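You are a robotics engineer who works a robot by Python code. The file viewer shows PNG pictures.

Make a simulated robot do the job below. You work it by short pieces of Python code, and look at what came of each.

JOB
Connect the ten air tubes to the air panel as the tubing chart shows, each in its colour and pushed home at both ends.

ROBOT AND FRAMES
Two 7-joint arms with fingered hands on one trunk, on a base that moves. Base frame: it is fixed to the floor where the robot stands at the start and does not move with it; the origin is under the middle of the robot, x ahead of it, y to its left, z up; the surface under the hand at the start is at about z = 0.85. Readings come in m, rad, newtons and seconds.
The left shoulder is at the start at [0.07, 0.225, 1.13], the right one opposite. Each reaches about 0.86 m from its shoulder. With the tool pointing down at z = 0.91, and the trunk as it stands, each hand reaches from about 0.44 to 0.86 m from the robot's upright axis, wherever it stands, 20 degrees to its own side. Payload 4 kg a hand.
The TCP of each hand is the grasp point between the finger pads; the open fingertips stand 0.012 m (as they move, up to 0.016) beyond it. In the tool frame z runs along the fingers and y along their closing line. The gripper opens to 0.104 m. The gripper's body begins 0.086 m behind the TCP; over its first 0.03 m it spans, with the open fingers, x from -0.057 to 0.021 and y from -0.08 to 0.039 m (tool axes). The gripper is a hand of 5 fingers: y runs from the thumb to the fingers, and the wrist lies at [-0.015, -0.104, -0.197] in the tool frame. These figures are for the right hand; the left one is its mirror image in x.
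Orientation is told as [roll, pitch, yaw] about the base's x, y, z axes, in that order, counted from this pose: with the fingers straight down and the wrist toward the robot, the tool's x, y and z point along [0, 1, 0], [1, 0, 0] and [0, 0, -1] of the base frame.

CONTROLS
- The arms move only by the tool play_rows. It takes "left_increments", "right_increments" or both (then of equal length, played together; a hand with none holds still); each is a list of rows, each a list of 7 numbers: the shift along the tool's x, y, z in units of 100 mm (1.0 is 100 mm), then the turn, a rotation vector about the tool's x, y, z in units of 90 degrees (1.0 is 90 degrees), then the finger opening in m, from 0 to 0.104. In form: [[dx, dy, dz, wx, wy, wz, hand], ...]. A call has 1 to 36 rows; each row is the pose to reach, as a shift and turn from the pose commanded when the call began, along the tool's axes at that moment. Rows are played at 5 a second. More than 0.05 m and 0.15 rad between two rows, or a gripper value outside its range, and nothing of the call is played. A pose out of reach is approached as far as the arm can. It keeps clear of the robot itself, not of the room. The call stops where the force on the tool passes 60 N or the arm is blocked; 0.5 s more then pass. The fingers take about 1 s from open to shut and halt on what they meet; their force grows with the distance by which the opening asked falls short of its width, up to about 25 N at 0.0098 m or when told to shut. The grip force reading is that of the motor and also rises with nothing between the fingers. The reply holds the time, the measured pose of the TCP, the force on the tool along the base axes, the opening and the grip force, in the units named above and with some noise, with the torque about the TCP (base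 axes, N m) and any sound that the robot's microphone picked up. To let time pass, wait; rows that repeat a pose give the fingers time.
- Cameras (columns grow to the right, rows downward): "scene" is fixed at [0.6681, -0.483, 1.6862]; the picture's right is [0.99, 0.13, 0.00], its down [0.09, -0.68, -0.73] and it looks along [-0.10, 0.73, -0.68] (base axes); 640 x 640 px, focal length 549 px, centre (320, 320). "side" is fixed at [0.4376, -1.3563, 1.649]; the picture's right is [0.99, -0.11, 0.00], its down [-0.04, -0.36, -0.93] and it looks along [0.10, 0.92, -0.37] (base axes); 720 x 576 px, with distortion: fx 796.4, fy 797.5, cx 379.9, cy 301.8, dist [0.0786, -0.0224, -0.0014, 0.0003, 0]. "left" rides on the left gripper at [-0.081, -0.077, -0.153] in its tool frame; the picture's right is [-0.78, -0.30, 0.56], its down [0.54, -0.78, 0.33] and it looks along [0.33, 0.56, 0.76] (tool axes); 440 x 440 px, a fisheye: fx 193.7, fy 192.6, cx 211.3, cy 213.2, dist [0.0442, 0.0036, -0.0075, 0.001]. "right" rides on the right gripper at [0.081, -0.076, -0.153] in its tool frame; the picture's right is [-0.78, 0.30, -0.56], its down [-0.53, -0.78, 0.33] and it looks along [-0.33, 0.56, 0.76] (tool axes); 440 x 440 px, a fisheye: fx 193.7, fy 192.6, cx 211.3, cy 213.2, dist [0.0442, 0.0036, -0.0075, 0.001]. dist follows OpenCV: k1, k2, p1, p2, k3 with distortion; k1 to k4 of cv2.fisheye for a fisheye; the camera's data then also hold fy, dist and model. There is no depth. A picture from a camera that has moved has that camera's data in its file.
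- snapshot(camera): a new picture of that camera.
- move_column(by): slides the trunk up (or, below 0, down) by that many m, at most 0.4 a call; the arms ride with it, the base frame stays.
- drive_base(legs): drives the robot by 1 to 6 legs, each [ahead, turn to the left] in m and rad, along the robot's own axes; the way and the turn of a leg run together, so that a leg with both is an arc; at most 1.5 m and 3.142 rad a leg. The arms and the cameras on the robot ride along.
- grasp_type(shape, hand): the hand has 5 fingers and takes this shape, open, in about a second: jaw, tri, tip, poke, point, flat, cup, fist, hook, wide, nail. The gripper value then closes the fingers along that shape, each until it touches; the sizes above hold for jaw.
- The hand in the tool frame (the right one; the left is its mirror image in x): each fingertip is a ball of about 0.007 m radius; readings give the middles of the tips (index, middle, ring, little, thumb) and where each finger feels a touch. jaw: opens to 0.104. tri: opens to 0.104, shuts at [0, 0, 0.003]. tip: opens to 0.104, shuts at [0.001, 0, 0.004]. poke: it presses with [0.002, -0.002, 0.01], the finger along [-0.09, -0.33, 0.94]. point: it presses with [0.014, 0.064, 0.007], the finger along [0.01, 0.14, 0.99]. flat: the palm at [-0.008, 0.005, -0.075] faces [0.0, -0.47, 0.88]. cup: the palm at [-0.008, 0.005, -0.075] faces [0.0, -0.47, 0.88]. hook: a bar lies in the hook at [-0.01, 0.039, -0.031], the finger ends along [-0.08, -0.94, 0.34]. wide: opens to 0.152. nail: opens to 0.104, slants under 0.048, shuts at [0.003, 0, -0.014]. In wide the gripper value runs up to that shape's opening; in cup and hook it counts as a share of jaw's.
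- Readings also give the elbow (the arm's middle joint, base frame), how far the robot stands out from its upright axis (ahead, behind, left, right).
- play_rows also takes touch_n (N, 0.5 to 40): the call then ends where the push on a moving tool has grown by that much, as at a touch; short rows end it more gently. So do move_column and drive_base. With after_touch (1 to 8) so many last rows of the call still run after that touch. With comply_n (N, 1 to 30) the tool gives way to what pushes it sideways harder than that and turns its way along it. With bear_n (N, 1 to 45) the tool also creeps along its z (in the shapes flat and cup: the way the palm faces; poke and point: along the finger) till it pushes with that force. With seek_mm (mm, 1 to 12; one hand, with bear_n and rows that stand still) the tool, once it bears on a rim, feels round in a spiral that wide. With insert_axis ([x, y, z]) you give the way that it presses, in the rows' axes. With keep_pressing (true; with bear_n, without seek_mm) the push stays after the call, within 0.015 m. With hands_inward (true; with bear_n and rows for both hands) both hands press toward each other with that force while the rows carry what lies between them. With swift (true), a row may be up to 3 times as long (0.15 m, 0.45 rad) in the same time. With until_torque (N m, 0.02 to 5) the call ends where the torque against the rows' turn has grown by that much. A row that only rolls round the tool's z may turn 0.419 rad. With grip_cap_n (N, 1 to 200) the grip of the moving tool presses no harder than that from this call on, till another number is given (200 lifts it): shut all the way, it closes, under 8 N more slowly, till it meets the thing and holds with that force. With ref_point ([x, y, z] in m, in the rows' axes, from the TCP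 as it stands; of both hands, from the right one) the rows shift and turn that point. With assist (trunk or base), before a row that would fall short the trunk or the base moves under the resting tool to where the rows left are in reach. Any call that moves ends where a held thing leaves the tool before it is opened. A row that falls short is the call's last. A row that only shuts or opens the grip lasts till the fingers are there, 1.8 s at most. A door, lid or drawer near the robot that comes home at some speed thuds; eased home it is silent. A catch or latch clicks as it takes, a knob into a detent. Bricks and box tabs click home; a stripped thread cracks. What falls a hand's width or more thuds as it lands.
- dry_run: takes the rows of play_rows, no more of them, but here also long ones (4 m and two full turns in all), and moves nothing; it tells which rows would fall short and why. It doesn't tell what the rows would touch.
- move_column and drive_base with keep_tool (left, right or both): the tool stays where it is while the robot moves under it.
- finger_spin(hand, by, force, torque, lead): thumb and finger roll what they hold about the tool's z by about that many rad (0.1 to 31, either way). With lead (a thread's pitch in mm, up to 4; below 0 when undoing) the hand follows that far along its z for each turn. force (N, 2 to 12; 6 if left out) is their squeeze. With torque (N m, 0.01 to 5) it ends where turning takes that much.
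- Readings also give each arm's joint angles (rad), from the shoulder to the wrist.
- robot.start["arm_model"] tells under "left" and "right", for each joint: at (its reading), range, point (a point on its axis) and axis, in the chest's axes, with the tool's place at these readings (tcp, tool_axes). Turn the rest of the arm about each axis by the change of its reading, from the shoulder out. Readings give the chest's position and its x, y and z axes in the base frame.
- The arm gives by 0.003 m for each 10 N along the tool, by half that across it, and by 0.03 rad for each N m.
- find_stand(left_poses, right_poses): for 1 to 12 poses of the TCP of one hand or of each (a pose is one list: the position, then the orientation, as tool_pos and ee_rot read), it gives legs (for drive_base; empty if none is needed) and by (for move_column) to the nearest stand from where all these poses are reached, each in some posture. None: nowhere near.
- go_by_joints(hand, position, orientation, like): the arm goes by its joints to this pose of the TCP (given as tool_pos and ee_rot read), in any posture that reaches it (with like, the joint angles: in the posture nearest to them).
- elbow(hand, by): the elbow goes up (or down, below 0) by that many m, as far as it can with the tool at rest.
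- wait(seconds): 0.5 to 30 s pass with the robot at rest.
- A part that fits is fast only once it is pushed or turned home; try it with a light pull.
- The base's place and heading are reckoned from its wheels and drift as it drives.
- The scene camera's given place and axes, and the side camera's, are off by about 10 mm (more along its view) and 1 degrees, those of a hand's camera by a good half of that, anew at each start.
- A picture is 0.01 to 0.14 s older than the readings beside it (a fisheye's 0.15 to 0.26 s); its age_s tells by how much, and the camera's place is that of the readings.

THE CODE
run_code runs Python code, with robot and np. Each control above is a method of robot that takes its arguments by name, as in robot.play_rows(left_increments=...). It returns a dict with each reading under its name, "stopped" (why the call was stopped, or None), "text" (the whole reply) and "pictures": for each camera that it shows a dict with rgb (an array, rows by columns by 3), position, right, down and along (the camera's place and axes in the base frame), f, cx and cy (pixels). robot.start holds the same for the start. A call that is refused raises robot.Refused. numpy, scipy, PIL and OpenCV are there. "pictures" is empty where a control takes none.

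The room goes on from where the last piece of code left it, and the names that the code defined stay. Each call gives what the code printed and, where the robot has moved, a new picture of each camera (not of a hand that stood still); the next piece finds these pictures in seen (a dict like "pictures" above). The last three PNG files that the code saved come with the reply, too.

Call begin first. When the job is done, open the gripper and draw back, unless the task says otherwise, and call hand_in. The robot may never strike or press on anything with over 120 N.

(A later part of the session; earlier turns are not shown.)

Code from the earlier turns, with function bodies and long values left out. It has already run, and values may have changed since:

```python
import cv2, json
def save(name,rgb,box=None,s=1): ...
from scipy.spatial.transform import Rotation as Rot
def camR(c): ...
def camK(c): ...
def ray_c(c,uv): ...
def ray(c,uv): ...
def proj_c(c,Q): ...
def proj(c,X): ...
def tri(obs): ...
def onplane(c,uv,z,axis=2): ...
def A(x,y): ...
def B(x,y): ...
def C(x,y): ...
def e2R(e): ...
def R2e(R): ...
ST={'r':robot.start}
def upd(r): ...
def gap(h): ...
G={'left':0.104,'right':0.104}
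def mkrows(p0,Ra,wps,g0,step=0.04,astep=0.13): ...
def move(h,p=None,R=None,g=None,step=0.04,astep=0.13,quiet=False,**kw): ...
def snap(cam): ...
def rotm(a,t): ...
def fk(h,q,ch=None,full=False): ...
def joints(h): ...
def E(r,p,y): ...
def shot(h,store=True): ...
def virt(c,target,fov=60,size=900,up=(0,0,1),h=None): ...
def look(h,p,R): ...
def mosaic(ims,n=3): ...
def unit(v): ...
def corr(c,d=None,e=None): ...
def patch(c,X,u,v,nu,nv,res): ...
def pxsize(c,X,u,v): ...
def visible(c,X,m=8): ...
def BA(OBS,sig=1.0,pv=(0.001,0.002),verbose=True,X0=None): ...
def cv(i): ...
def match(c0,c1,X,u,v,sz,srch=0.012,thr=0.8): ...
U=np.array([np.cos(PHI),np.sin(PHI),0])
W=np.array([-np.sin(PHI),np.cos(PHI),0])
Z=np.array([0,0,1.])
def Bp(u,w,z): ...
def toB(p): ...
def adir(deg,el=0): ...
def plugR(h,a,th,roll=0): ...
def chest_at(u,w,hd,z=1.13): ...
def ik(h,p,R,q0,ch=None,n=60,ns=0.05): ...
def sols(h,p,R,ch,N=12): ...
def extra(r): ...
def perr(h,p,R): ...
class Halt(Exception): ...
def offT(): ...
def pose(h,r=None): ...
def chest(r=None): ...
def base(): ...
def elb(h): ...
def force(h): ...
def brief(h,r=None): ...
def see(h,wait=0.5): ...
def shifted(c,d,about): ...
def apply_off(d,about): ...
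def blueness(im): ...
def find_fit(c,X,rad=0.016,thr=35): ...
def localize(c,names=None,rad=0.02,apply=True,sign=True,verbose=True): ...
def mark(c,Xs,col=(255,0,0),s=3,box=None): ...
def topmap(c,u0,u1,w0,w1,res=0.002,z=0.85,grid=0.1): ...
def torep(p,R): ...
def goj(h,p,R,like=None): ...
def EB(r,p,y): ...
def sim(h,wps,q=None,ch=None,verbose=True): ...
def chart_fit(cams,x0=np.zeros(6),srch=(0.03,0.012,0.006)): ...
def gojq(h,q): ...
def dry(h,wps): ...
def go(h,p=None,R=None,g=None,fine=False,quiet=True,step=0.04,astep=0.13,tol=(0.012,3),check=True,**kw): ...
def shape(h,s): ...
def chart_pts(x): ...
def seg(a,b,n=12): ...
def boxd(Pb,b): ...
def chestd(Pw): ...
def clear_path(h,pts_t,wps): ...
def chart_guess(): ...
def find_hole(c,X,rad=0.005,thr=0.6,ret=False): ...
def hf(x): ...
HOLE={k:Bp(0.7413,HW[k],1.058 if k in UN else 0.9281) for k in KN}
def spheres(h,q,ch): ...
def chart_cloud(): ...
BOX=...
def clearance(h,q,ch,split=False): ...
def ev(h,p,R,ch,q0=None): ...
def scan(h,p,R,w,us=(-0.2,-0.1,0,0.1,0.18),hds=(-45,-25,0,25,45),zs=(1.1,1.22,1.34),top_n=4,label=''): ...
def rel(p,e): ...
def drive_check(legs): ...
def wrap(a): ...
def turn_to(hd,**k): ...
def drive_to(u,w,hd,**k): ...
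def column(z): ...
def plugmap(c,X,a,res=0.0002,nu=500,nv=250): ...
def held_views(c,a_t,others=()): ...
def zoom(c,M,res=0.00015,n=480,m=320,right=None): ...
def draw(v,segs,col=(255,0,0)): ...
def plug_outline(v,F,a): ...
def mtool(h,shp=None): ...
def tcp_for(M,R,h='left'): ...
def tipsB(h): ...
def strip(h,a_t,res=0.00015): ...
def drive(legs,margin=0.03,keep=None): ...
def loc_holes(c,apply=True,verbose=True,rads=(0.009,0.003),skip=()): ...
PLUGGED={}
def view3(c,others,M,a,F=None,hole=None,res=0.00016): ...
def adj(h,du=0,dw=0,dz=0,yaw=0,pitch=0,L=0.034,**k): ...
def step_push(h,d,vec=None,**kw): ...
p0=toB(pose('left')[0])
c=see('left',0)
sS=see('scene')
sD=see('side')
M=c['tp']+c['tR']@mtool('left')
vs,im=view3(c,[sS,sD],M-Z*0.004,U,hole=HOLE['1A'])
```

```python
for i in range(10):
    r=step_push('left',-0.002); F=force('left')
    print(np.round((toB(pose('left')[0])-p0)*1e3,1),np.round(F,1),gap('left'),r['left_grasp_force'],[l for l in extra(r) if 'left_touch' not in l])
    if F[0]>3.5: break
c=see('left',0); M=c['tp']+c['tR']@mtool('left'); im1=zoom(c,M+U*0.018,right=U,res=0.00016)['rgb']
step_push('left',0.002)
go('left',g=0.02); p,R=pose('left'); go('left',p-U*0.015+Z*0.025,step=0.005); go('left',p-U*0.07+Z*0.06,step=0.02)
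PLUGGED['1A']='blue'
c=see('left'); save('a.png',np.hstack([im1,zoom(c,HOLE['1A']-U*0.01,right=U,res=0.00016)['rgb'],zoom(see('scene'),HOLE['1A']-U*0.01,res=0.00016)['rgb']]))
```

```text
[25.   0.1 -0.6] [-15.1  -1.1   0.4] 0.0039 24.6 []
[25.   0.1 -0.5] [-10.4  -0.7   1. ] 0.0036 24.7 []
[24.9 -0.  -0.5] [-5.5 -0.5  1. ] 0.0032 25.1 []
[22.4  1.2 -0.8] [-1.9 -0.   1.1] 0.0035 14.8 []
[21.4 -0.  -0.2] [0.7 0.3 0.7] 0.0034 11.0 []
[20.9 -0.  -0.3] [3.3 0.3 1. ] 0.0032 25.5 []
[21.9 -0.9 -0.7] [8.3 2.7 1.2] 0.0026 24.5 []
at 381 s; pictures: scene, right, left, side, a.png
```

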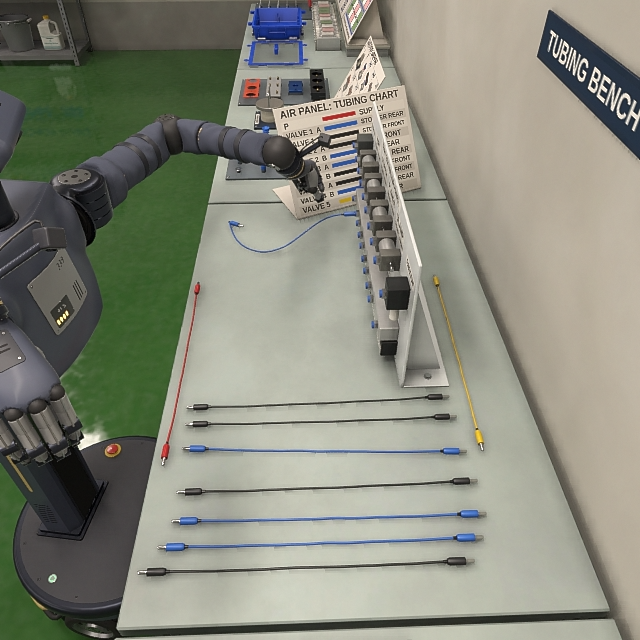

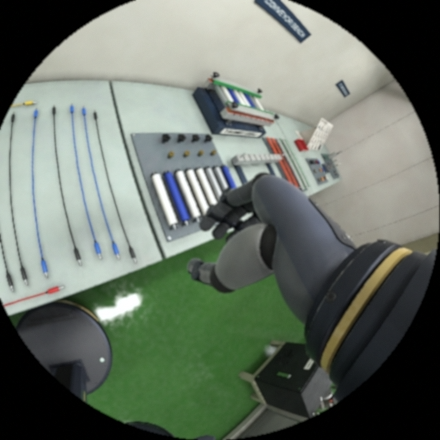

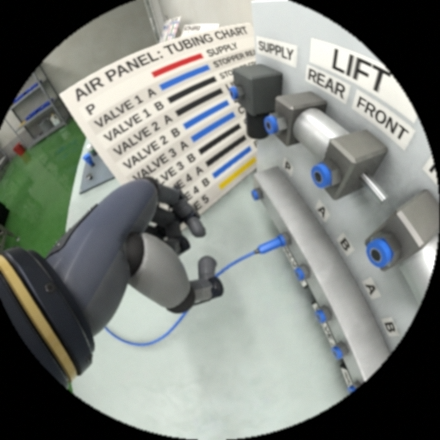

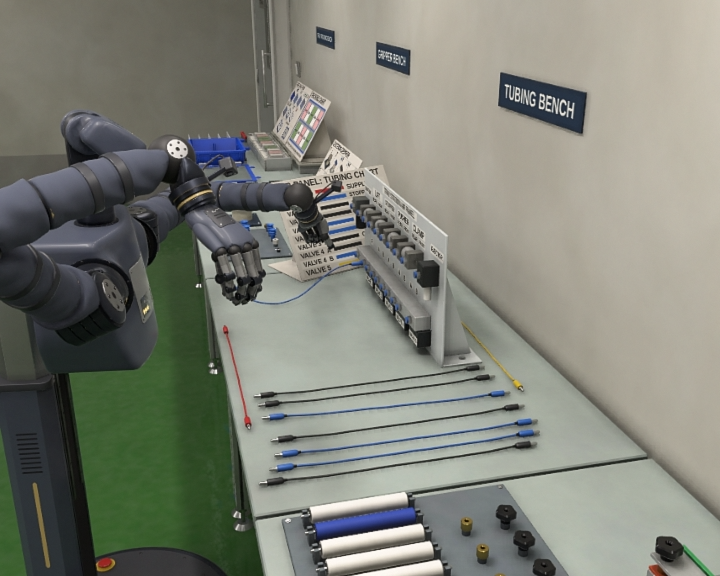

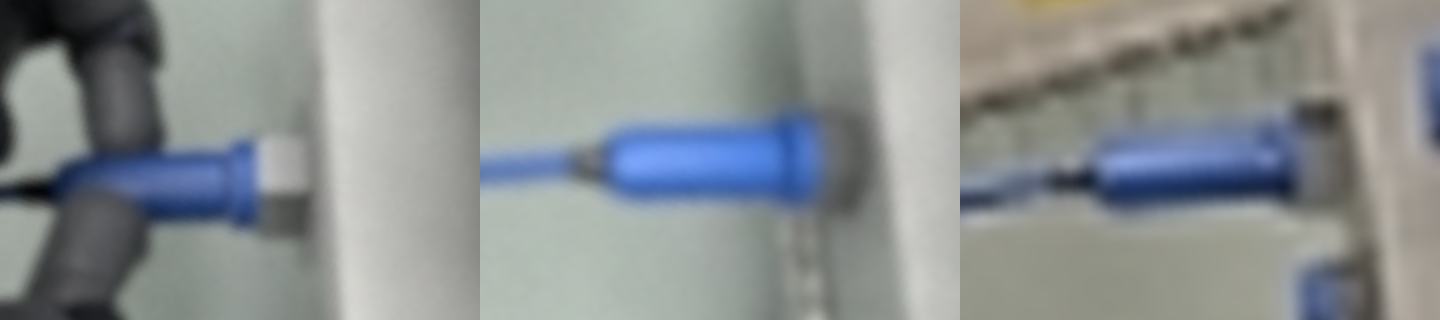

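```python
def colmap(im,col):
    im=im.astype(np.float32); r,g,b=im[...,0],im[...,1],im[...,2]
    if col=='blue': return (b-0.5*(r+g))/(0.5*(r+g+b)/1.5+40)
    if col=='red': return (r-0.5*(b+g))/(0.5*(r+g+b)/1.5+40)
    if col=='yellow': return (0.5*(r+g)-b)/(0.5*(r+g+b)/1.5+40)
    l=(r+g+b)/3; return np.clip(1-l/np.percentile(l,70),0,1)-np.clip(b-0.5*(r+g),0,None)/120
PRES=0.0004
xa,ya=np.meshgrid((np.arange(111)-55)*PRES,(np.arange(51)-25)*PRES)
def plug_tpl(c,X,a):
    d=unit(X-c['position']); s=np.cross(a,Z); k=min(2.0,np.hypot(d@s,d[2])/abs(d[2])); rr_=0.0052*k
    wid=np.where(xa<-0.010,rr_*(1-0.5*(-0.010-xa)/0.004),rr_)
    T=((np.abs(xa)<=0.014)&(np.abs(ya)<=wid)).astype(np.float32)
    sg=(1.0 if c.get('model')=='fisheye' else 0.6)*np.sqrt(np.prod(pxsize(c,X,a,s)))/PRES
    m=np.ones_like(T); m[(xa<-0.0135)&(np.abs(ya)<0.0045)]=0; m[(xa>0.0165)&(np.abs(ya)<0.0035)]=0
    return cv2.GaussianBlur(T,(0,0),sg),m
def find_plug(c,u,w,ang,col,rad=0.012,dang=24,z=0.8555):
    X=Bp(u,w,z); best=(-1,)
    for stage in(0,1):
        n=int((rad if stage==0 else 0.002)/PRES); angs=np.arange(ang-dang,ang+dang+1,6) if stage==0 else np.arange(ang-5,ang+5.1,1.0); best=(-1,)
        for an in angs:
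            a=adir(an); s=np.cross(a,Z); T,m=plug_tpl(c,X,a)
            M=cv2.matchTemplate(colmap(patch(c,X,a,s,111+2*n,51+2*n,PRES),col),T,cv2.TM_CCOEFF_NORMED,mask=m); M[~np.isfinite(M)]=0
            j,i=np.unravel_index(M.argmax(),M.shape)
            if M[j,i]>best[0]: best=(M[j,i],X+a*(i-n)*PRES+s*(j-n)*PRES,an)
        X,ang=best[1],best[2]
    b=toB(X); return float(b[0]),float(b[1]),float(ang),float(best[0])
def plug_pic(c,u,w,ang,res=0.00025):
    X=Bp(u,w,0.8555); a=adir(ang); v=zoom(c,X,right=a,res=res,n=400,m=280); return draw(v,plug_outline(v,X+a*0.014,a))
sS=see('scene'); SRC={}
for k,(u,w,an,col) in {'k1n':(0.40,0.083,180,'black'),'k2n':(0.403,0.042,180,'black'),'b3n':(0.406,-0.013,180,'blue'),'k4n':(0.41,-0.098,180,'black'),'k1f':(0.86,0.093,0,'black'),'k2f':(0.863,0.045,0,'black'),'b3f':(0.867,-0.031,0,'blue'),
  'k4f':(0.871,-0.094,0,'black'),'b5f':(0.869,-0.154,0,'blue'),'b6f':(0.854,-0.194,0,'blue'),'k7f':(0.831,-0.231,0,'black'),'yn':(0.924,-0.005,-90,'yellow'),'rf':(0.343,0.444,90,'red')}.items():
    SRC[k]=find_plug(sS,u,w,an,col); print(k,np.round(SRC[k],3))
def travel(h,wps,step=0.04,astep=0.13,margin=0.008,check=True):
    q=joints(h); ch=chest()
    if check:
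        t=dry(h,wps)
        if not t.startswith('every row'): raise Halt('dry: '+t)
        p,R=pose(h)
        for p1,R1 in wps:
            rv=Rot.from_matrix(R.T@R1).as_rotvec(); n=max(1,int(max(np.linalg.norm(p1-p)/0.04,np.linalg.norm(rv)/0.2)))
            for i in range(1,n+1):
                q,e,mg,pp=ik(h,p+(p1-p)*i/n,R@Rot.from_rotvec(rv*i/n).as_matrix(),q,ch,n=15); cl=clearance(h,q,ch)
                if cl[2]<margin or (cl[0]<0.003 and cl[1]!='table'): raise Halt('clearance %s at %s'%(cl,np.round(toB(p+(p1-p)*i/n),3)))
            p,R=p1,R1
    p0,Ra=pose(h); rows=mkrows(p0,Ra,[(p,R,G[h]) for p,R in wps],G[h],step,astep)
    if len(rows)<=36:
        r=upd(robot.play_rows(**{h+'_increments':rows})); e=perr(h,*wps[-1])
        if r['stopped'] or e[0]>0.015 or e[1]>3: brief(h); raise Halt('travel off by %.3f m %.1f deg %s'%(*e,r['stopped']))
    else:
        for p,R in wps: go(h,p,R,step=step,astep=astep,check=False)
travel('left',[(Bp(0.56,0.45,1.05),plugR('left',U,15))])
column(1.22); turn_to(-28)
shape('left','tip'); go('left',g=0.02)
wp=[(Bp(0.38,0.083,0.92),plugR('left',U,8)),(Bp(0.40,0.083,0.863),plugR('left',U,8)),(Bp(0.42,0.15,0.88),plugR('left',adir(-70),8)),(Bp(0.52,0.26,0.88),plugR('left',adir(-135),8))]
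ok,q=sim('left',wp); print(dry('left',wp))
```

```text
k1n [  0.4     0.081 180.      0.759]
k2n [  0.405   0.041 180.      0.759]
b3n [  0.406  -0.013 176.      0.965]
k4n [  0.41   -0.1   179.      0.812]
k1f [0.86  0.09  1.    0.834]
k2f [0.864 0.041 1.    0.856]
b3f [ 0.865 -0.035 -1.     0.973]
k4f [ 0.87  -0.096  1.     0.872]
b5f [ 0.869 -0.156  1.     0.971]
b6f [ 0.854 -0.196  1.     0.974]
k7f [ 0.831 -0.233  0.     0.833]
yn [  0.922  -0.006 -92.      0.97 ]
rf [ 0.347  0.445 92.     0.97 ]
base [  0.055   0.189 -28.373] 
[0.38 0.08 0.92] err 0.000 margin 0.12 q [ 1.7  0.  -2.1  1.9 -1.2  1.6  0.7] elb [0.51 0.19 1.27] wr [ 0.34 -0.02  1.11]
[0.4  0.08 0.86] err 0.000 margin 0.37 q [ 1.6  0.1 -2.1  1.8 -1.4  1.6  0.7] elb [0.52 0.2  1.21] wr [ 0.36 -0.02  1.06]
[0.42 0.15 0.88] err 0.000 margin 0.08 q [ 1.7  0.3 -2.3  2.4 -2.2  1.7  0.1] elb [0.54 0.26 1.25] wr [0.31 0.15 1.07]
[0.52 0.26 0.88] err 0.021 margin 0.00 q [ 0.8  1.6 -1.4  2.3 -2.4  0.6 -2.2] elb [0.4  0.63 1.21] wr [0.48 0.36 1.07]
left hand would fall short: row 11, 12, 13, 14 (row 11: joint 4 at its end (1 is at the shoulder); short by 0.007 m and 0.052 rad; another posture of the arm reaches the last pose; with assist the robot looks for a place from which the rows are in reach)
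at 390 s; pictures: scene, right, left, side
```

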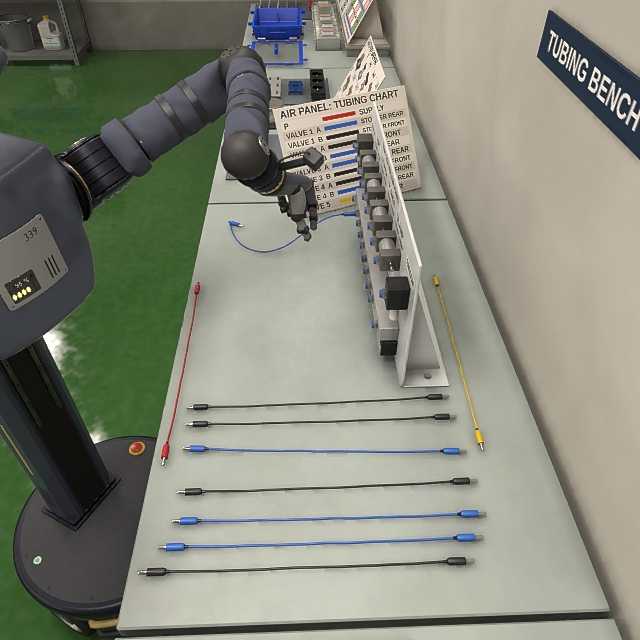

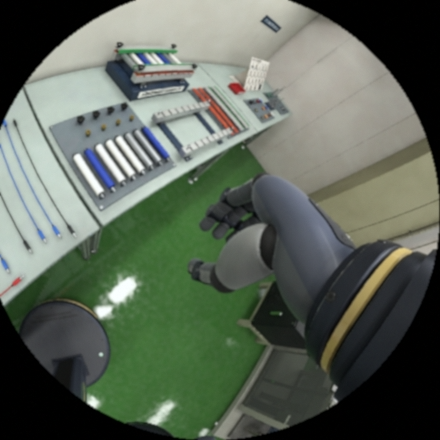

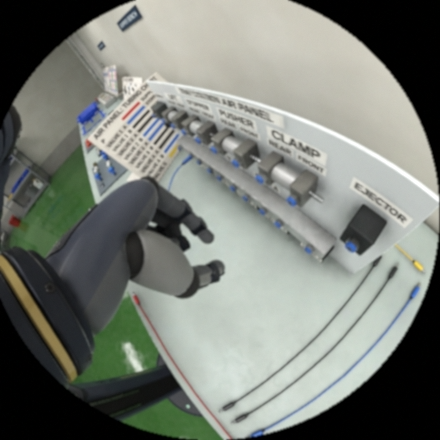

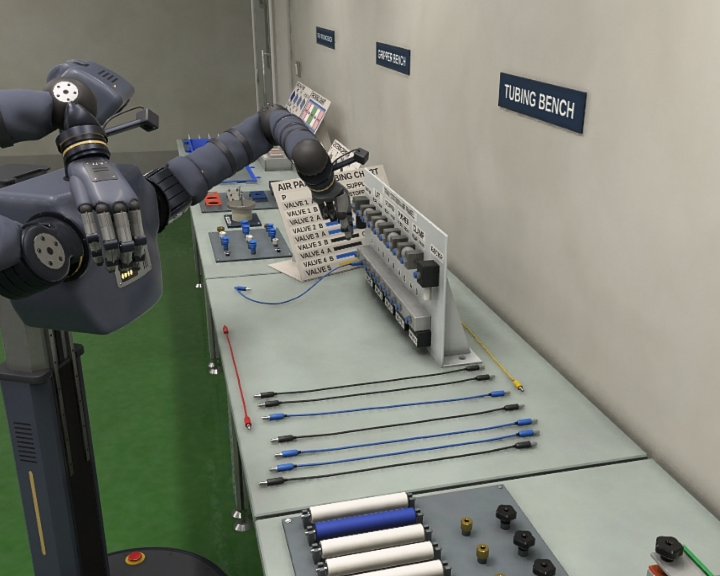

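```python
HELD={}
def pick(h,u,w,ang,col,shp='nail',th=26,back=0.0045,flip=False,op=0.02,dang=24,rad=0.012,lift=0.015,minscore=0.6):
    ah=ang+(180 if flip else 0); a=adir(ah); R=plugR(h,a,th); X=Bp(u,w,0.8555)
    if ST['r'][h+'_shape']!=shp:
        assert pose(h)[0][2]>0.895; shape(h,shp)
    if abs(gap(h)-op)>0.003: go(h,g=op)
    G[h]=op
    travel(h,[(tcp_for(X+Z*0.045-a*0.035,R,h),R)])
    c=see(h); u,w,ang,sc=find_plug(c,u,w,ang,col,rad,dang); pic=plug_pic(c,u,w,ang)
    print('plug at',np.round([u,w],4),ang,'score %.2f'%sc); HELD['pic']=[pic]
    if sc<minscore: save('pk.png',pic); raise Halt('plug not found')
    ah=ang+(180 if flip else 0); a=adir(ah); R=plugR(h,a,th); X=Bp(u,w,0.8555)-adir(ang)*back
    go(h,tcp_for(X+Z*0.03,R,h),R); go(h,tcp_for(X+Z*0.015,R,h),R,fine=True)
    for i in range(3):
        r=move(h,tcp_for(X-Z*0.003,R,h),R,step=0.0011,touch_n=4.5,quiet=True) if False else upd(robot.play_rows(**{h+'_increments':mkrows(*pose(h),[(tcp_for(X-Z*0.003,R,h),R,op)],op,0.0011)},touch_n=4.5))
        if h+'_touch' in r or not r['stopped']: break
    tz=tipsB(h)[:,2]; print('tips z',tz,[l for l in extra(r) if '_touch' in l])
    if tz.mean()>(0.8603 if shp=='nail' else 0.864):
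        c=see(h,0); save('pk.png',np.hstack([pic,plug_pic(c,u,w,ang)])); raise Halt('tips too high')
    if shp=='nail': step_push(h,0.0008,-Z)
    go(h,g=0.0,grip_cap_n=6); upd(robot.wait(seconds=0.5)); g0=gap(h)
    p,R1=pose(h); go(h,p+Z*lift,step=0.004); c=see(h)
    print('gap',g0,gap(h),'gf',ST['r'][h+'_grasp_force'])
    HELD.update(h=h,col=col,th=th,aT=R.T@adir(ang),flip=flip,ang=ang)
    M=c['tp']+c['tR']@mtool(h); HELD['pic'].append(zoom(c,M,right=adir(ang),res=0.00025,n=400,m=280)['rgb']); save('pk.png',np.hstack(HELD['pic']))
    if not 0.003<gap(h)<0.011: raise Halt('bad grip')
def carry(pts_,step=0.02,astep=0.08,**k):
    h=HELD['h']; wps=[]
    for u,w,z,ang in pts_:
        R=plugR(h,adir(ang+(180 if HELD['flip'] else 0)),HELD['th']); wps.append((tcp_for(Bp(u,w,z),R,h),R))
    travel(h,wps,step,astep,**k)
def put(up=0.05):
    h=HELD['h']; p,R=pose(h); dz=tipsB(h)[:,2].mean()-(0.8615 if ST['r'][h+'_shape']=='tip' else 0.859)
    go(h,p-Z*dz,step=0.004); go(h,g=0.02); p,R=pose(h); M=toB(p+R@mtool(h)); go(h,p+Z*up,step=0.012); return M
drive([(-0.1,0)]); cL=localize(see('left'),sign=False)
pick('left',0.40,0.081,180,'black','tip',8,back=0.0,flip=True)
```

```text
base [ -0.037   0.239 -28.659] 
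localize n 18 inl 17 med px 0.22 shift mm [-1.5  0.3 -2.7] deg -0.68
plug at [0.3992 0.0806] 182.0 score 0.84
tips z [0.8572 0.8581] ['left_touch: [-, -, -, -, [0.0062, -0.0189, 0.0116]]']
gap 0.0076 0.0069 gf 5.7
at 405 s; pictures: scene, right, left, side, pk.png
```

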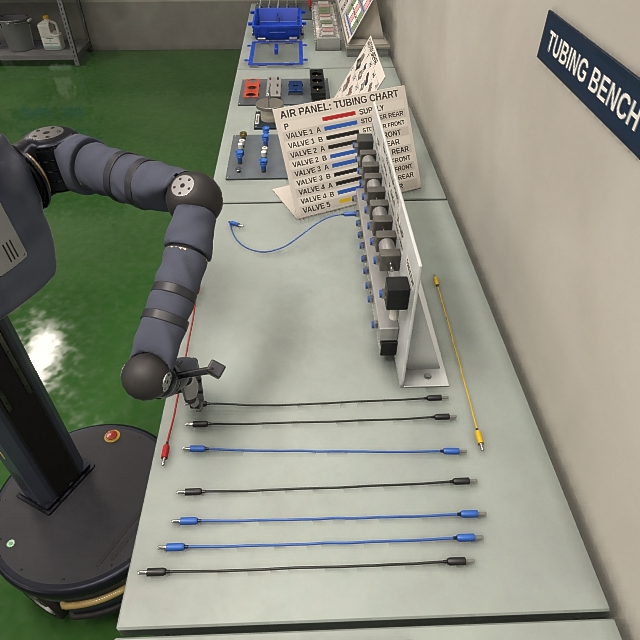

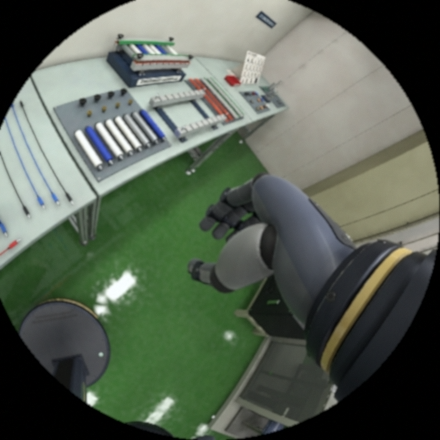

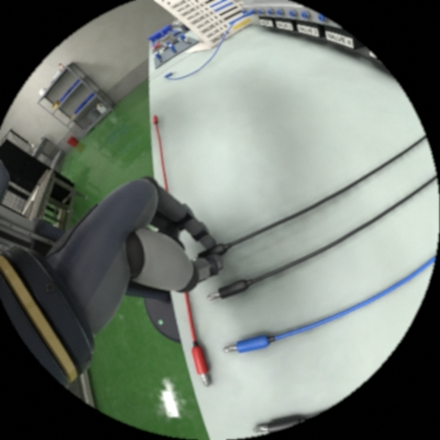

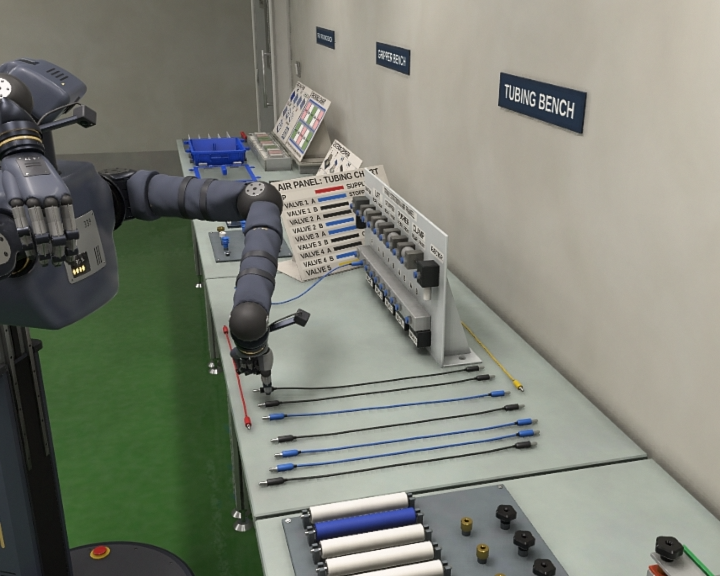

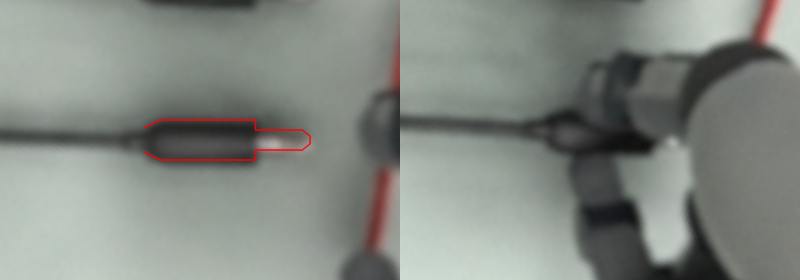

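```python
carry([(0.41,0.13,0.875,150),(0.45,0.20,0.875,105),(0.50,0.26,0.875,70)])
M=put(); sS=see('scene'); o=find_plug(sS,M[0],M[1],70,'black',0.012,36); print(M,o)
save('a.png',topmap(sS,0.3,0.95,-0.05,0.8,0.001))
```

```text
l B [0.5011 0.2611 0.8775] F [0.2 0.3 0.1] gap 0.0001 gf 5.8 elb [0.39 0.62 1.2 ] q [ 1.6  1.3 -2.1  2.2 -2.7  0.9 -1.5] stopped in row 2 (left hand): the held thing left the tool; the commanded pose is now the measured one
l B [0.5011 0.2611 0.8775] F [0.2 0.3 0.1] gap 0.0001 gf 5.8 elb [0.39 0.62 1.2 ] q [ 1.6  1.3 -2.1  2.2 -2.7  0.9 -1.5] stopped in row 2 (left hand): the held thing left the tool; the commanded pose is now the measured one
Traceback (most recent call last):
  File "code60", line 3, in <module>
    M=put(); sS=see('scene'); o=find_plug(sS,M[0],M[1],70,'black',0.012,36); print(M,o)
  File "code59", line 35, in put
    go(h,p-Z*dz,step=0.004); go(h,g=0.02); p,R=pose(h); M=toB(p+R@mtool(h)); go(h,p+Z*up,step=0.012); return M
    ~~^^^^^^^^^^^^^^^^^^^^^
  File "code26", line 17, in go
    brief(h); raise Halt('%s off by %.4f m %.1f deg; %s'%(h,e[0],e[1],r['stopped']))
              ^^^^^^^^^^^^^^^^^^^^^^^^^^^^^^^^^^^^^^^^^^^^^^^^^^^^^^^^^^^^^^^^^^^^^^
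Halt: left off by 0.0131 m 0.0 deg; stopped in row 2 (left hand): the held thing left the tool; the commanded pose is now the measured one
at 412 s; pictures: scene, left, side
```

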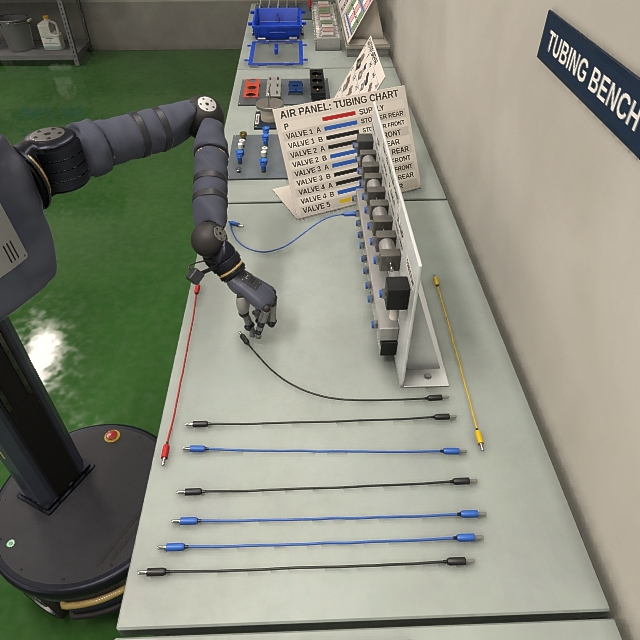

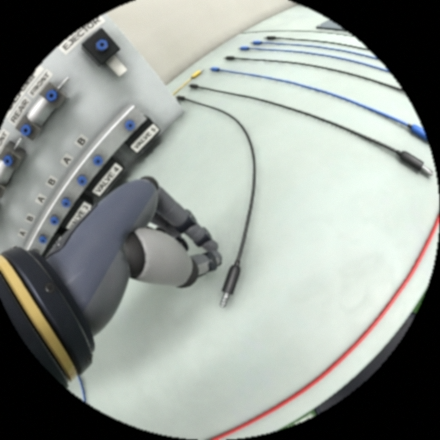

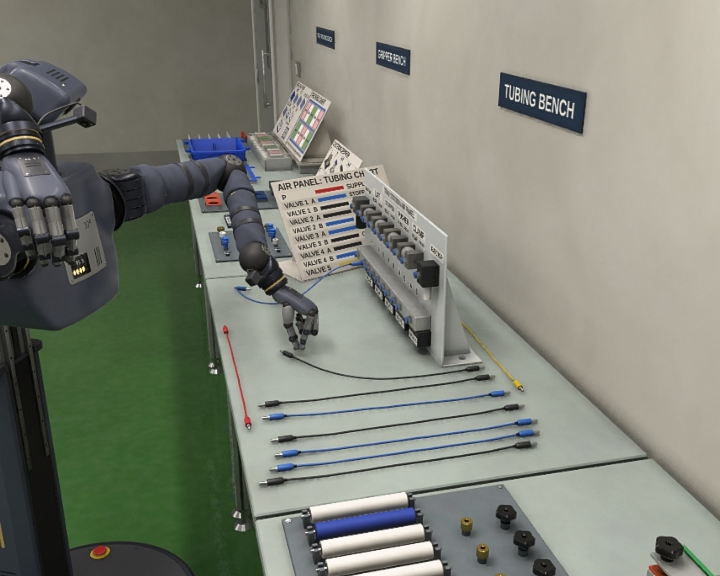

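```python
def spin(h,ang0,ang1,pos,th=15):
    n=int(np.ceil(abs(ang1-ang0)/80)) or 1; p0=pose(h)[0]
    travel(h,[(p0+(pos-p0)*i/n,plugR(h,adir(ang0+(ang1-ang0)*i/n),th)) for i in range(1,n+1)],astep=0.14)
def hand_ang(h):
    R=pose(h)[1]; y=toB(R[:,1]); an=np.degrees(np.arctan2(y[1],y[0])); return wrap(an-90 if h=='left' else an+90)
def spx(uv,z=0.8555): return toB(onplane(cv(2),uv,z))[:2]
G['left']=0.02; p,R=pose('left'); go('left',p+Z*0.07)
sS=see('scene'); o=find_plug(sS,*spx((244,339)),115,'black',0.012,36); print(o,hand_ang('left'))
shape('left','nail'); go('left',g=0.02)
spin('left',hand_ang('left'),o[2],Bp(0.52,0.22,0.95)); brief('left')
pick('left',o[0],o[1],o[2],'black')
```

```text
(0.4711369763861027, 0.2689840510321139, 119.0, 0.8675655722618103) -110.05663678250765
Traceback (most recent call last):
  File "code61", line 11, in <module>
    spin('left',hand_ang('left'),o[2],Bp(0.52,0.22,0.95)); brief('left')
    ~~~~^^^^^^^^^^^^^^^^^^^^^^^^^^^^^^^^^^^^^^^^^^^^^^^^^
  File "code61", line 4, in spin
    travel(h,[(p0+(pos-p0)*i/n,plugR(h,adir(ang0+(ang1-ang0)*i/n),th)) for i in range(1,n+1)],astep=0.14)
    ~~~~~~^^^^^^^^^^^^^^^^^^^^^^^^^^^^^^^^^^^^^^^^^^^^^^^^^^^^^^^^^^^^^^^^^^^^^^^^^^^^^^^^^^^^^^^^^^^^^^^
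  File "code58", line 38, in travel
    if not t.startswith('every row'): raise Halt('dry: '+t)
                                      ^^^^^^^^^^^^^^^^^^^^^
Halt: dry: left hand would fall short: row 12, 13, 14, 15 (row 12: joint 7 at its end (1 is at the shoulder); short by 0.001 m and 2.321 rad; another posture of the arm reaches the last pose; with assist the robot looks for a place from which the rows are in reach)
at 416 s; pictures: scene, left, side
```

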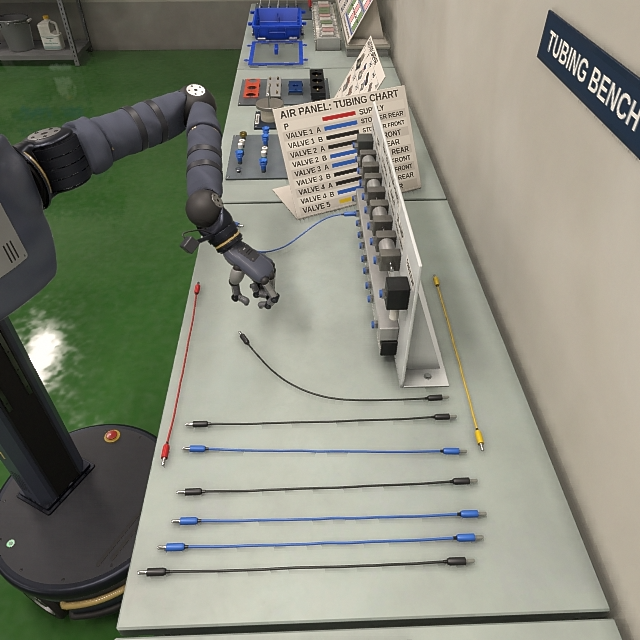

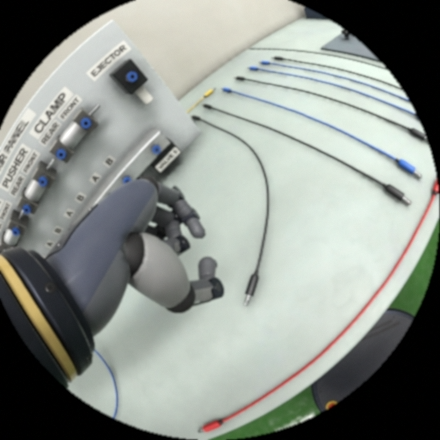

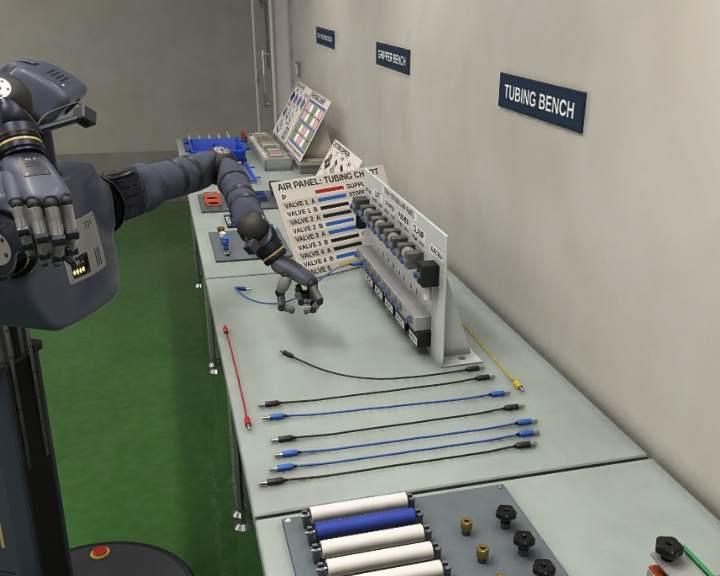

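```python
print(joints('left'),base())
Rk=plugR('left',adir(119),26); pk=tcp_for(Bp(0.471,0.269,0.858),Rk)
for hd in(-28,-10,10,30):
  for z in (1.1,1.22,1.34):
    ch=chest_at(-0.037,0.239,hd,z)
    q,e,mg,pp=ik('left',tcp_for(Bp(0.55,0.3,0.95),plugR('left',U,20)),plugR('left',U,20),np.array([1.6,0.6,-1.8,1.8,-2.0,1.6,0]),ch)
    ok,q=sim('left',[(pk+Z*0.05,plugR('left',adir(60),26)),(pk,Rk)],q,ch,False)
    print(hd,z,ok,np.round(q,1),clearance('left',q,ch))
```

```text
[ 1.742  1.342 -2.042  2.307 -2.389  1.    -1.689] [ -0.0378   0.2456 -29.3386]
-28 1.1 True [ 1.6  0.8 -1.8  1.4 -0.9  1.7  1.7] (0.002, 'table', 0.042, 'table', 7)
-28 1.22 True [ 1.3  0.7 -1.8  1.2 -1.   1.6  1.6] (0.002, 'table', 0.042, 'table', 7)
-28 1.34 True [ 1.   0.5 -1.7  0.8 -1.1  1.6  1.3] (0.002, 'table', 0.042, 'table', 7)
-10 1.1 True [ 1.6  0.2 -1.9  1.  -0.8  1.8  1.5] (0.002, 'table', 0.042, 'table', 7)
-10 1.22 True [ 1.3  0.1 -1.8  0.7 -1.   1.8  1.4] (0.002, 'table', 0.042, 'table', 7)
-10 1.34 False [ 1.1 -0.  -1.6  0.3 -1.4  1.7  1.1] (0.013, 'table', 0.053, 'table', 7)
10 1.1 False [ 1.5 -0.4 -1.8  0.4 -1.1  2.   1.3] (0.004, 'table', 0.045, 'table', 7)
10 1.22 False [ 1.3 -0.3 -1.6  0.4 -1.3  1.9  1.3] (0.021, 'table', 0.062, 'table', 7)
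10 1.34 False [ 1.1 -0.4 -1.6  0.  -1.5  1.8  1. ] (0.037, 'table', 0.078, 'table', 7)
30 1.1 False [ 1.5 -0.4 -1.7  0.4 -1.2  2.   1.3] (0.007, 'table', 0.047, 'table', 7)
30 1.22 False [ 1.2 -0.4 -1.7  0.  -1.5  2.   1.1] (0.004, 'table', 0.04, 'table', 7)
30 1.34 False [ 1.  -0.4 -1.7  0.  -1.7  1.8  1. ] (0.019, 'table', 0.056, 'table', 7)
at 416 s; pictures: none, as the robot has not moved
```

```python
def spin(h,ang0,ang1,pos,th=15):
    n=int(np.ceil(abs(ang1-ang0)/100)) or 1; p0=pose(h)[0]
    for i in range(1,n+1): travel(h,[(p0+(pos-p0)*i/n,plugR(h,adir(ang0+(ang1-ang0)*i/n),th))],astep=0.14)
spin('left',hand_ang('left'),o[2],Bp(0.50,0.22,0.95)); brief('left')
pick('left',o[0],o[1],o[2],'black')
```

```text
l B [0.4994 0.2204 0.9485] F [ 0.8 -0.2 -0.7] gap 0.02 gf 0.1 elb [0.46 0.46 1.24] q [ 1.7  0.7 -2.   1.3 -0.8  1.5  1.5]
plug at [0.4767 0.2689] 118.0 score 0.88
tips z [0.8575 0.8577] ['left_touch: [[0.0032, 0.02, -0.0075], -, -, -, [0.0022, -0.0199, -0.0084]]']
gap 0.0087 0.007 gf 2.7
at 436 s; pictures: scene, left, side, pk.png
```

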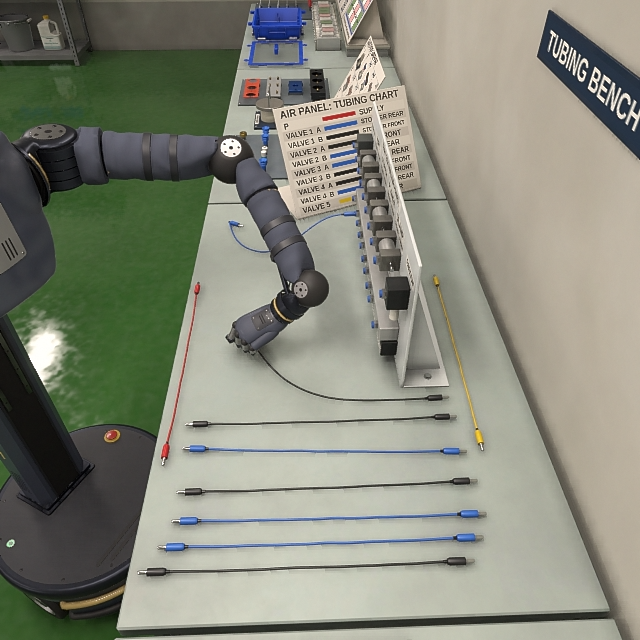

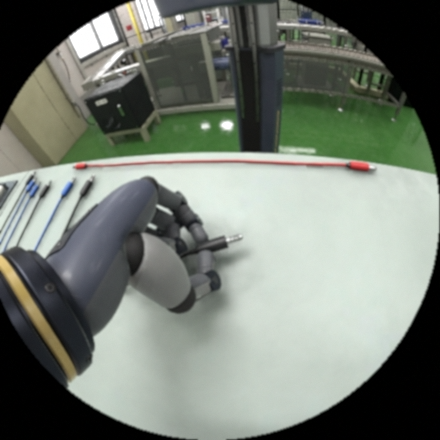

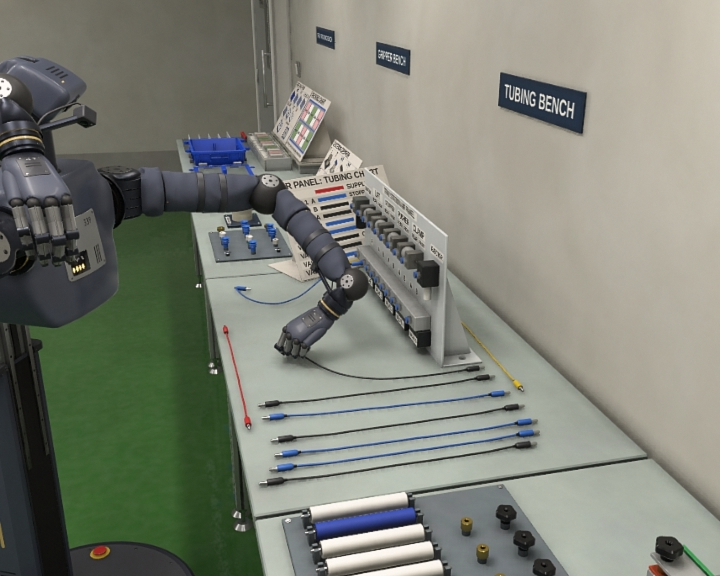

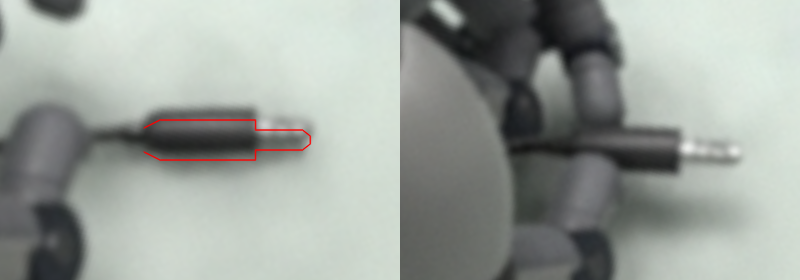

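```python
def preinsert(k,dist=0.047,dz=0.003,el=0.0,th=None):
    h=HELD['h']; R=plugR(h,adir(0,el),HELD['th'] if th is None else th); Mi=HOLE[k]-U*dist+Z*dz
    travel(h,[(tcp_for(Mi-U*0.045+Z*0.012,R,h),R)],step=0.02,astep=0.08)
    c=see(h); c2=loc_holes(c)
    if c2 is c: localize(c,sign=False,rad=0.012)
    travel(h,[(tcp_for(Mi,R,h),R)],step=0.012); go(h,tcp_for(Mi,R,h),R,fine=True)
    HELD['k']=k; return check()
def check(side=True):
    h=HELD['h']; k=HELD['k']; c=see(h); brief(h)
    ctr=HOLE[k]-U*0.022; cams=[c,see('scene'),see('side')]
    vs=[zoom(cc,ctr,right=U,res=0.00016) for cc in cams]; HELD['vs']=vs
    l=[]
    for v in vs:
        im=v['rgb'].copy()
        for y in range(100,221,20):
            cv2.line(im,(0,y),(5 if y!=160 else 14,y),(255,0,0)); cv2.line(im,(479,y),(474 if y!=160 else 465,y),(255,0,0))
        for x in range(20,480,20): im[160,x]=(0,255,0); im[160,x+1]=(0,255,0)
        l.append(im)
    save('a.png',np.hstack(l))
    J=np.array([[toB(v['down'])[1],toB(v['down'])[2]] for v in vs]); HELD['J']=J; print('down(w,z) per view',np.round(J,2).tolist())
def fix(hand_px,scene_px,du=0,yaw=0,pitch=0,**k):
    # px: how far the pin's tip lies BELOW the fitting's axis in the hand and scene views
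    d=-np.linalg.solve(HELD['J'][:2],np.array([hand_px,scene_px])*0.16); print('fix dw,dz mm',np.round(d,1))
    adj(HELD['h'],du=du,dw=d[0],dz=d[1],yaw=yaw,pitch=pitch,**k)
carry([(0.445,0.38,0.885,95),(0.49,0.48,0.90,50),(0.60,0.56,0.94,15)])
preinsert('1B')
```

```text
holes ['LR', 'LF', 'SR'] max px 0.1 dTCP mm [-2.3  1.5 -0.9] rot deg [0.01 0.01 0.14]
l B [0.6987 0.6068 0.918 ] F [-0.  -0.1 -0.1] gap 0.0068 gf 2.7 elb [0.36 0.65 1.22] q [ 1.8  1.4 -2.2  1.5 -2.3  1.3 -0.5] left_touch: [[-0.0019, 0.003, -0.0096], -, -, -, [-0.0014, -0.0068, -0.011]]
down(w,z) per view [[-0.9, -0.43], [-0.54, -0.84], [-0.34, -0.94]]
at 447 s; pictures: scene, left, side, a.png
```

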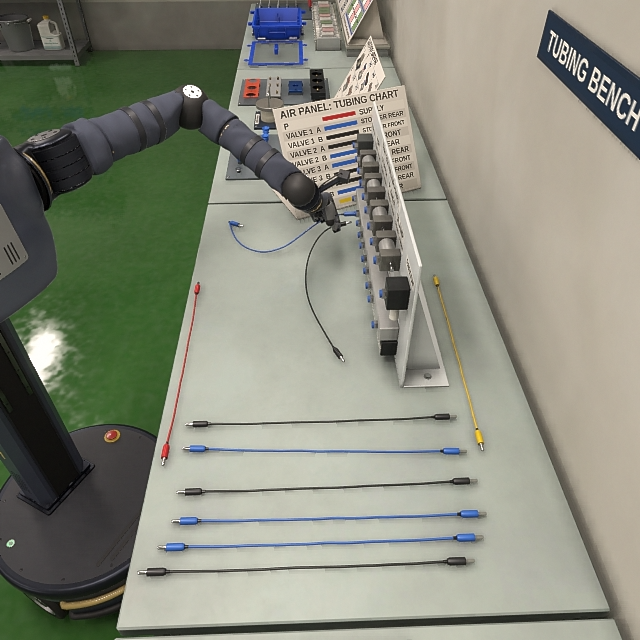

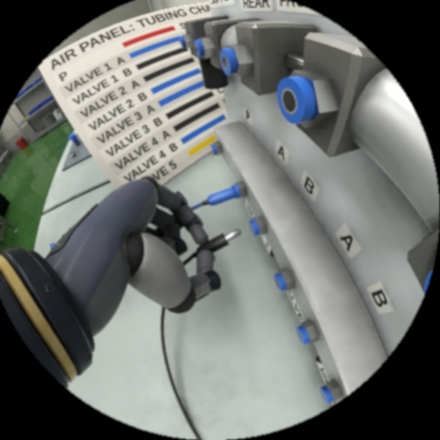

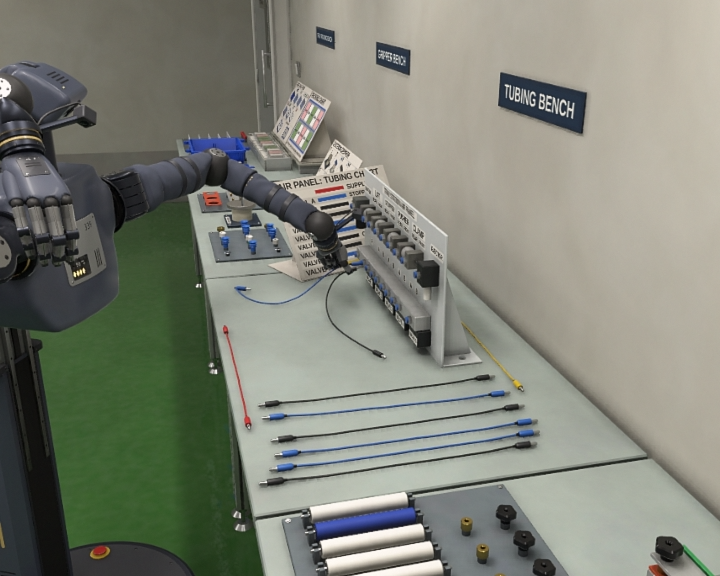

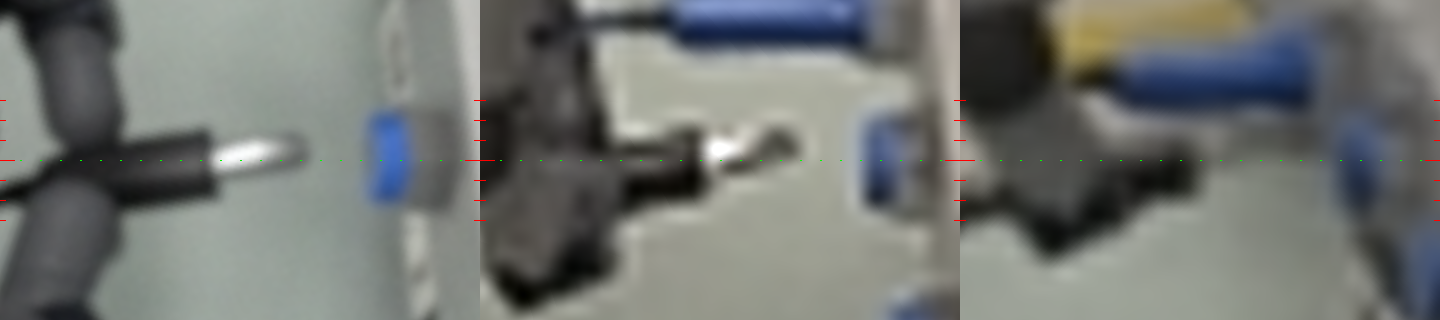

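```python
BOX['upper']=(0.755,0.8,0.255,0.72,1.04,1.074); BOX['sup']=(0.755,0.8,0.757,0.805,0.98,1.083); BOX['ej']=(0.755,0.8,0.15,0.19,1.01,1.083)
fix(-10,-16,du=6,yaw=-4.5,pitch=-8); check()
```

```text
fix dw,dz mm [-0.5 -2.8]
l B [0.7014 0.6093 0.9185] F [ 0.  -0.1 -0.2] gap 0.0068 gf 3.2 elb [0.36 0.64 1.22] q [ 1.8  1.4 -2.2  1.4 -2.2  1.3 -0.7] left_touch: [[-0.0024, 0.0036, -0.0098], -, -, -, [-0.0002, -0.0071, -0.0107]]
down(w,z) per view [[-0.9, -0.43], [-0.54, -0.84], [-0.34, -0.94]]
at 449 s; pictures: scene, left, side, a.png
```

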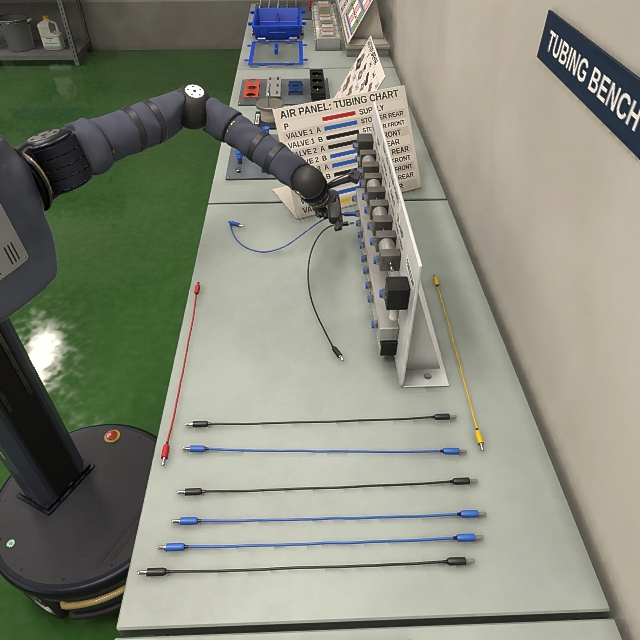

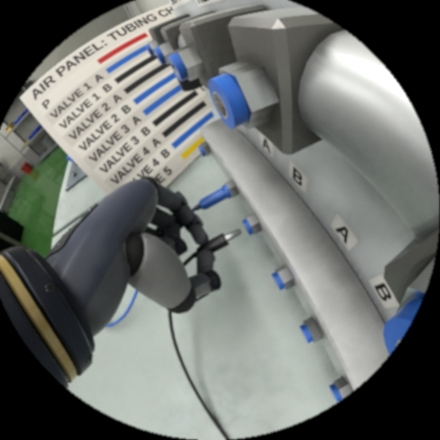

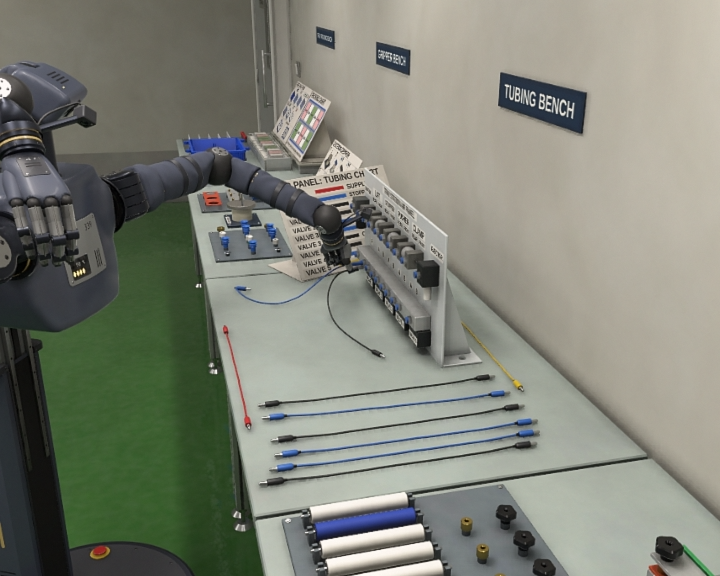

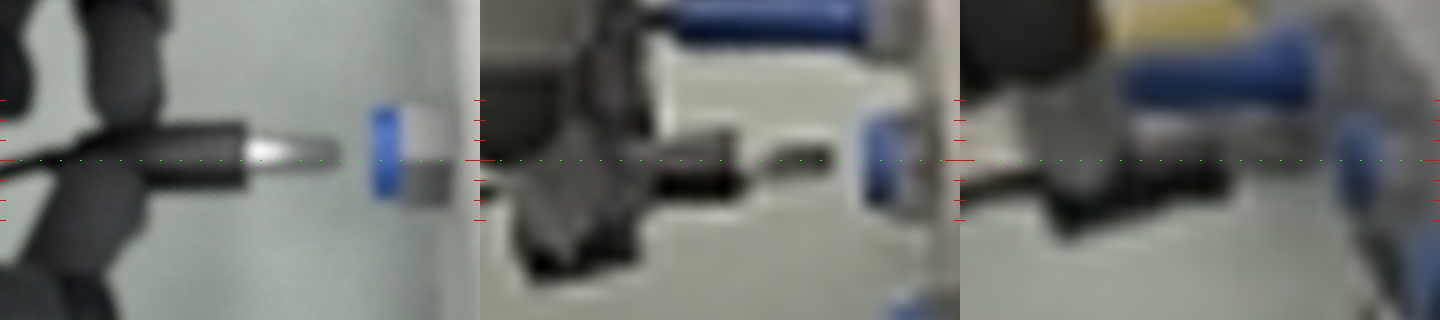

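```python
def push(gap_mm=5,fmax=15,verbose=False):
    h=HELD['h']; k=HELD['k']; log=[]; snapped=False; d=0
    for i in range(26):
        st=0.002 if (d>=gap_mm-1.5 or gap_mm-d<2.5) else min(0.003,(gap_mm-d)*1e-3)
        r=step_push(h,st,grip_cap_n=12 if d<gap_mm+8 else 25); d+=st*1e3; F=force(h)
        ex=[l for l in extra(r) if '_touch' not in l]; log.append('%d:%.0f/%.0f/%.0f%s'%(d,-F[0],F[1],F[2],' '+' '.join(ex) if ex else ''))
        if 'snap' in r['text']: snapped=True
        if r['stopped']: print(*log); raise Halt(r['stopped'])
        if d<=gap_mm+6.5 and -F[0]>4.5: print(*log); raise Halt('blocked at the mouth')
        if np.hypot(F[1],F[2])>9: print(*log); raise Halt('side force')
        if snapped and -F[0]>fmax: break
        if -F[0]>24: break
    print(*log)
    if not snapped: raise Halt('no snap')
    log=[]
    for i in range(14):
        r=step_push(h,-0.002 if force(h)[0]<-2 else -0.001); F=force(h); log.append('%.0f%s'%(F[0],' '.join(l for l in extra(r) if '_touch' not in l)))
        if F[0]>3.0: break
    print('pull',*log)
    if F[0]<=3: raise Halt('no pull resistance')
    step_push(h,0.0015); PLUGGED[k]=HELD['col']
def letgo(up=(0.012,0.025),far=(0.07,0.06)):
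    h=HELD['h']; k=HELD['k']; go(h,g=0.016); p,R=pose(h); go(h,p-U*up[0]+Z*up[1],step=0.005); go(h,p-U*far[0]+Z*far[1],step=0.02,check=False)
    c=see(h); save('a.png',np.hstack([zoom(cc,HOLE[k]-U*0.012,right=U,res=0.0002,n=360,m=220)['rgb'] for cc in(c,see('scene'))]))
push(5); letgo()
```

```text
3:-0/-0/-0 5:0/-0/-0 7:1/-0/-0 9:2/0/-0 11:3/0/-1 13:5/1/-1 15:5/1/0 17:6/0/-1 19:9/-0/-0 21:12/-1/-0 23:13/-1/0 25:12/-0/1 27:13/-2/1 heard: snap 29:17/-2/1
pull -13 -10 -6 -2 -1 0 3 5
at 473 s; pictures: scene, left, side, a.png
```

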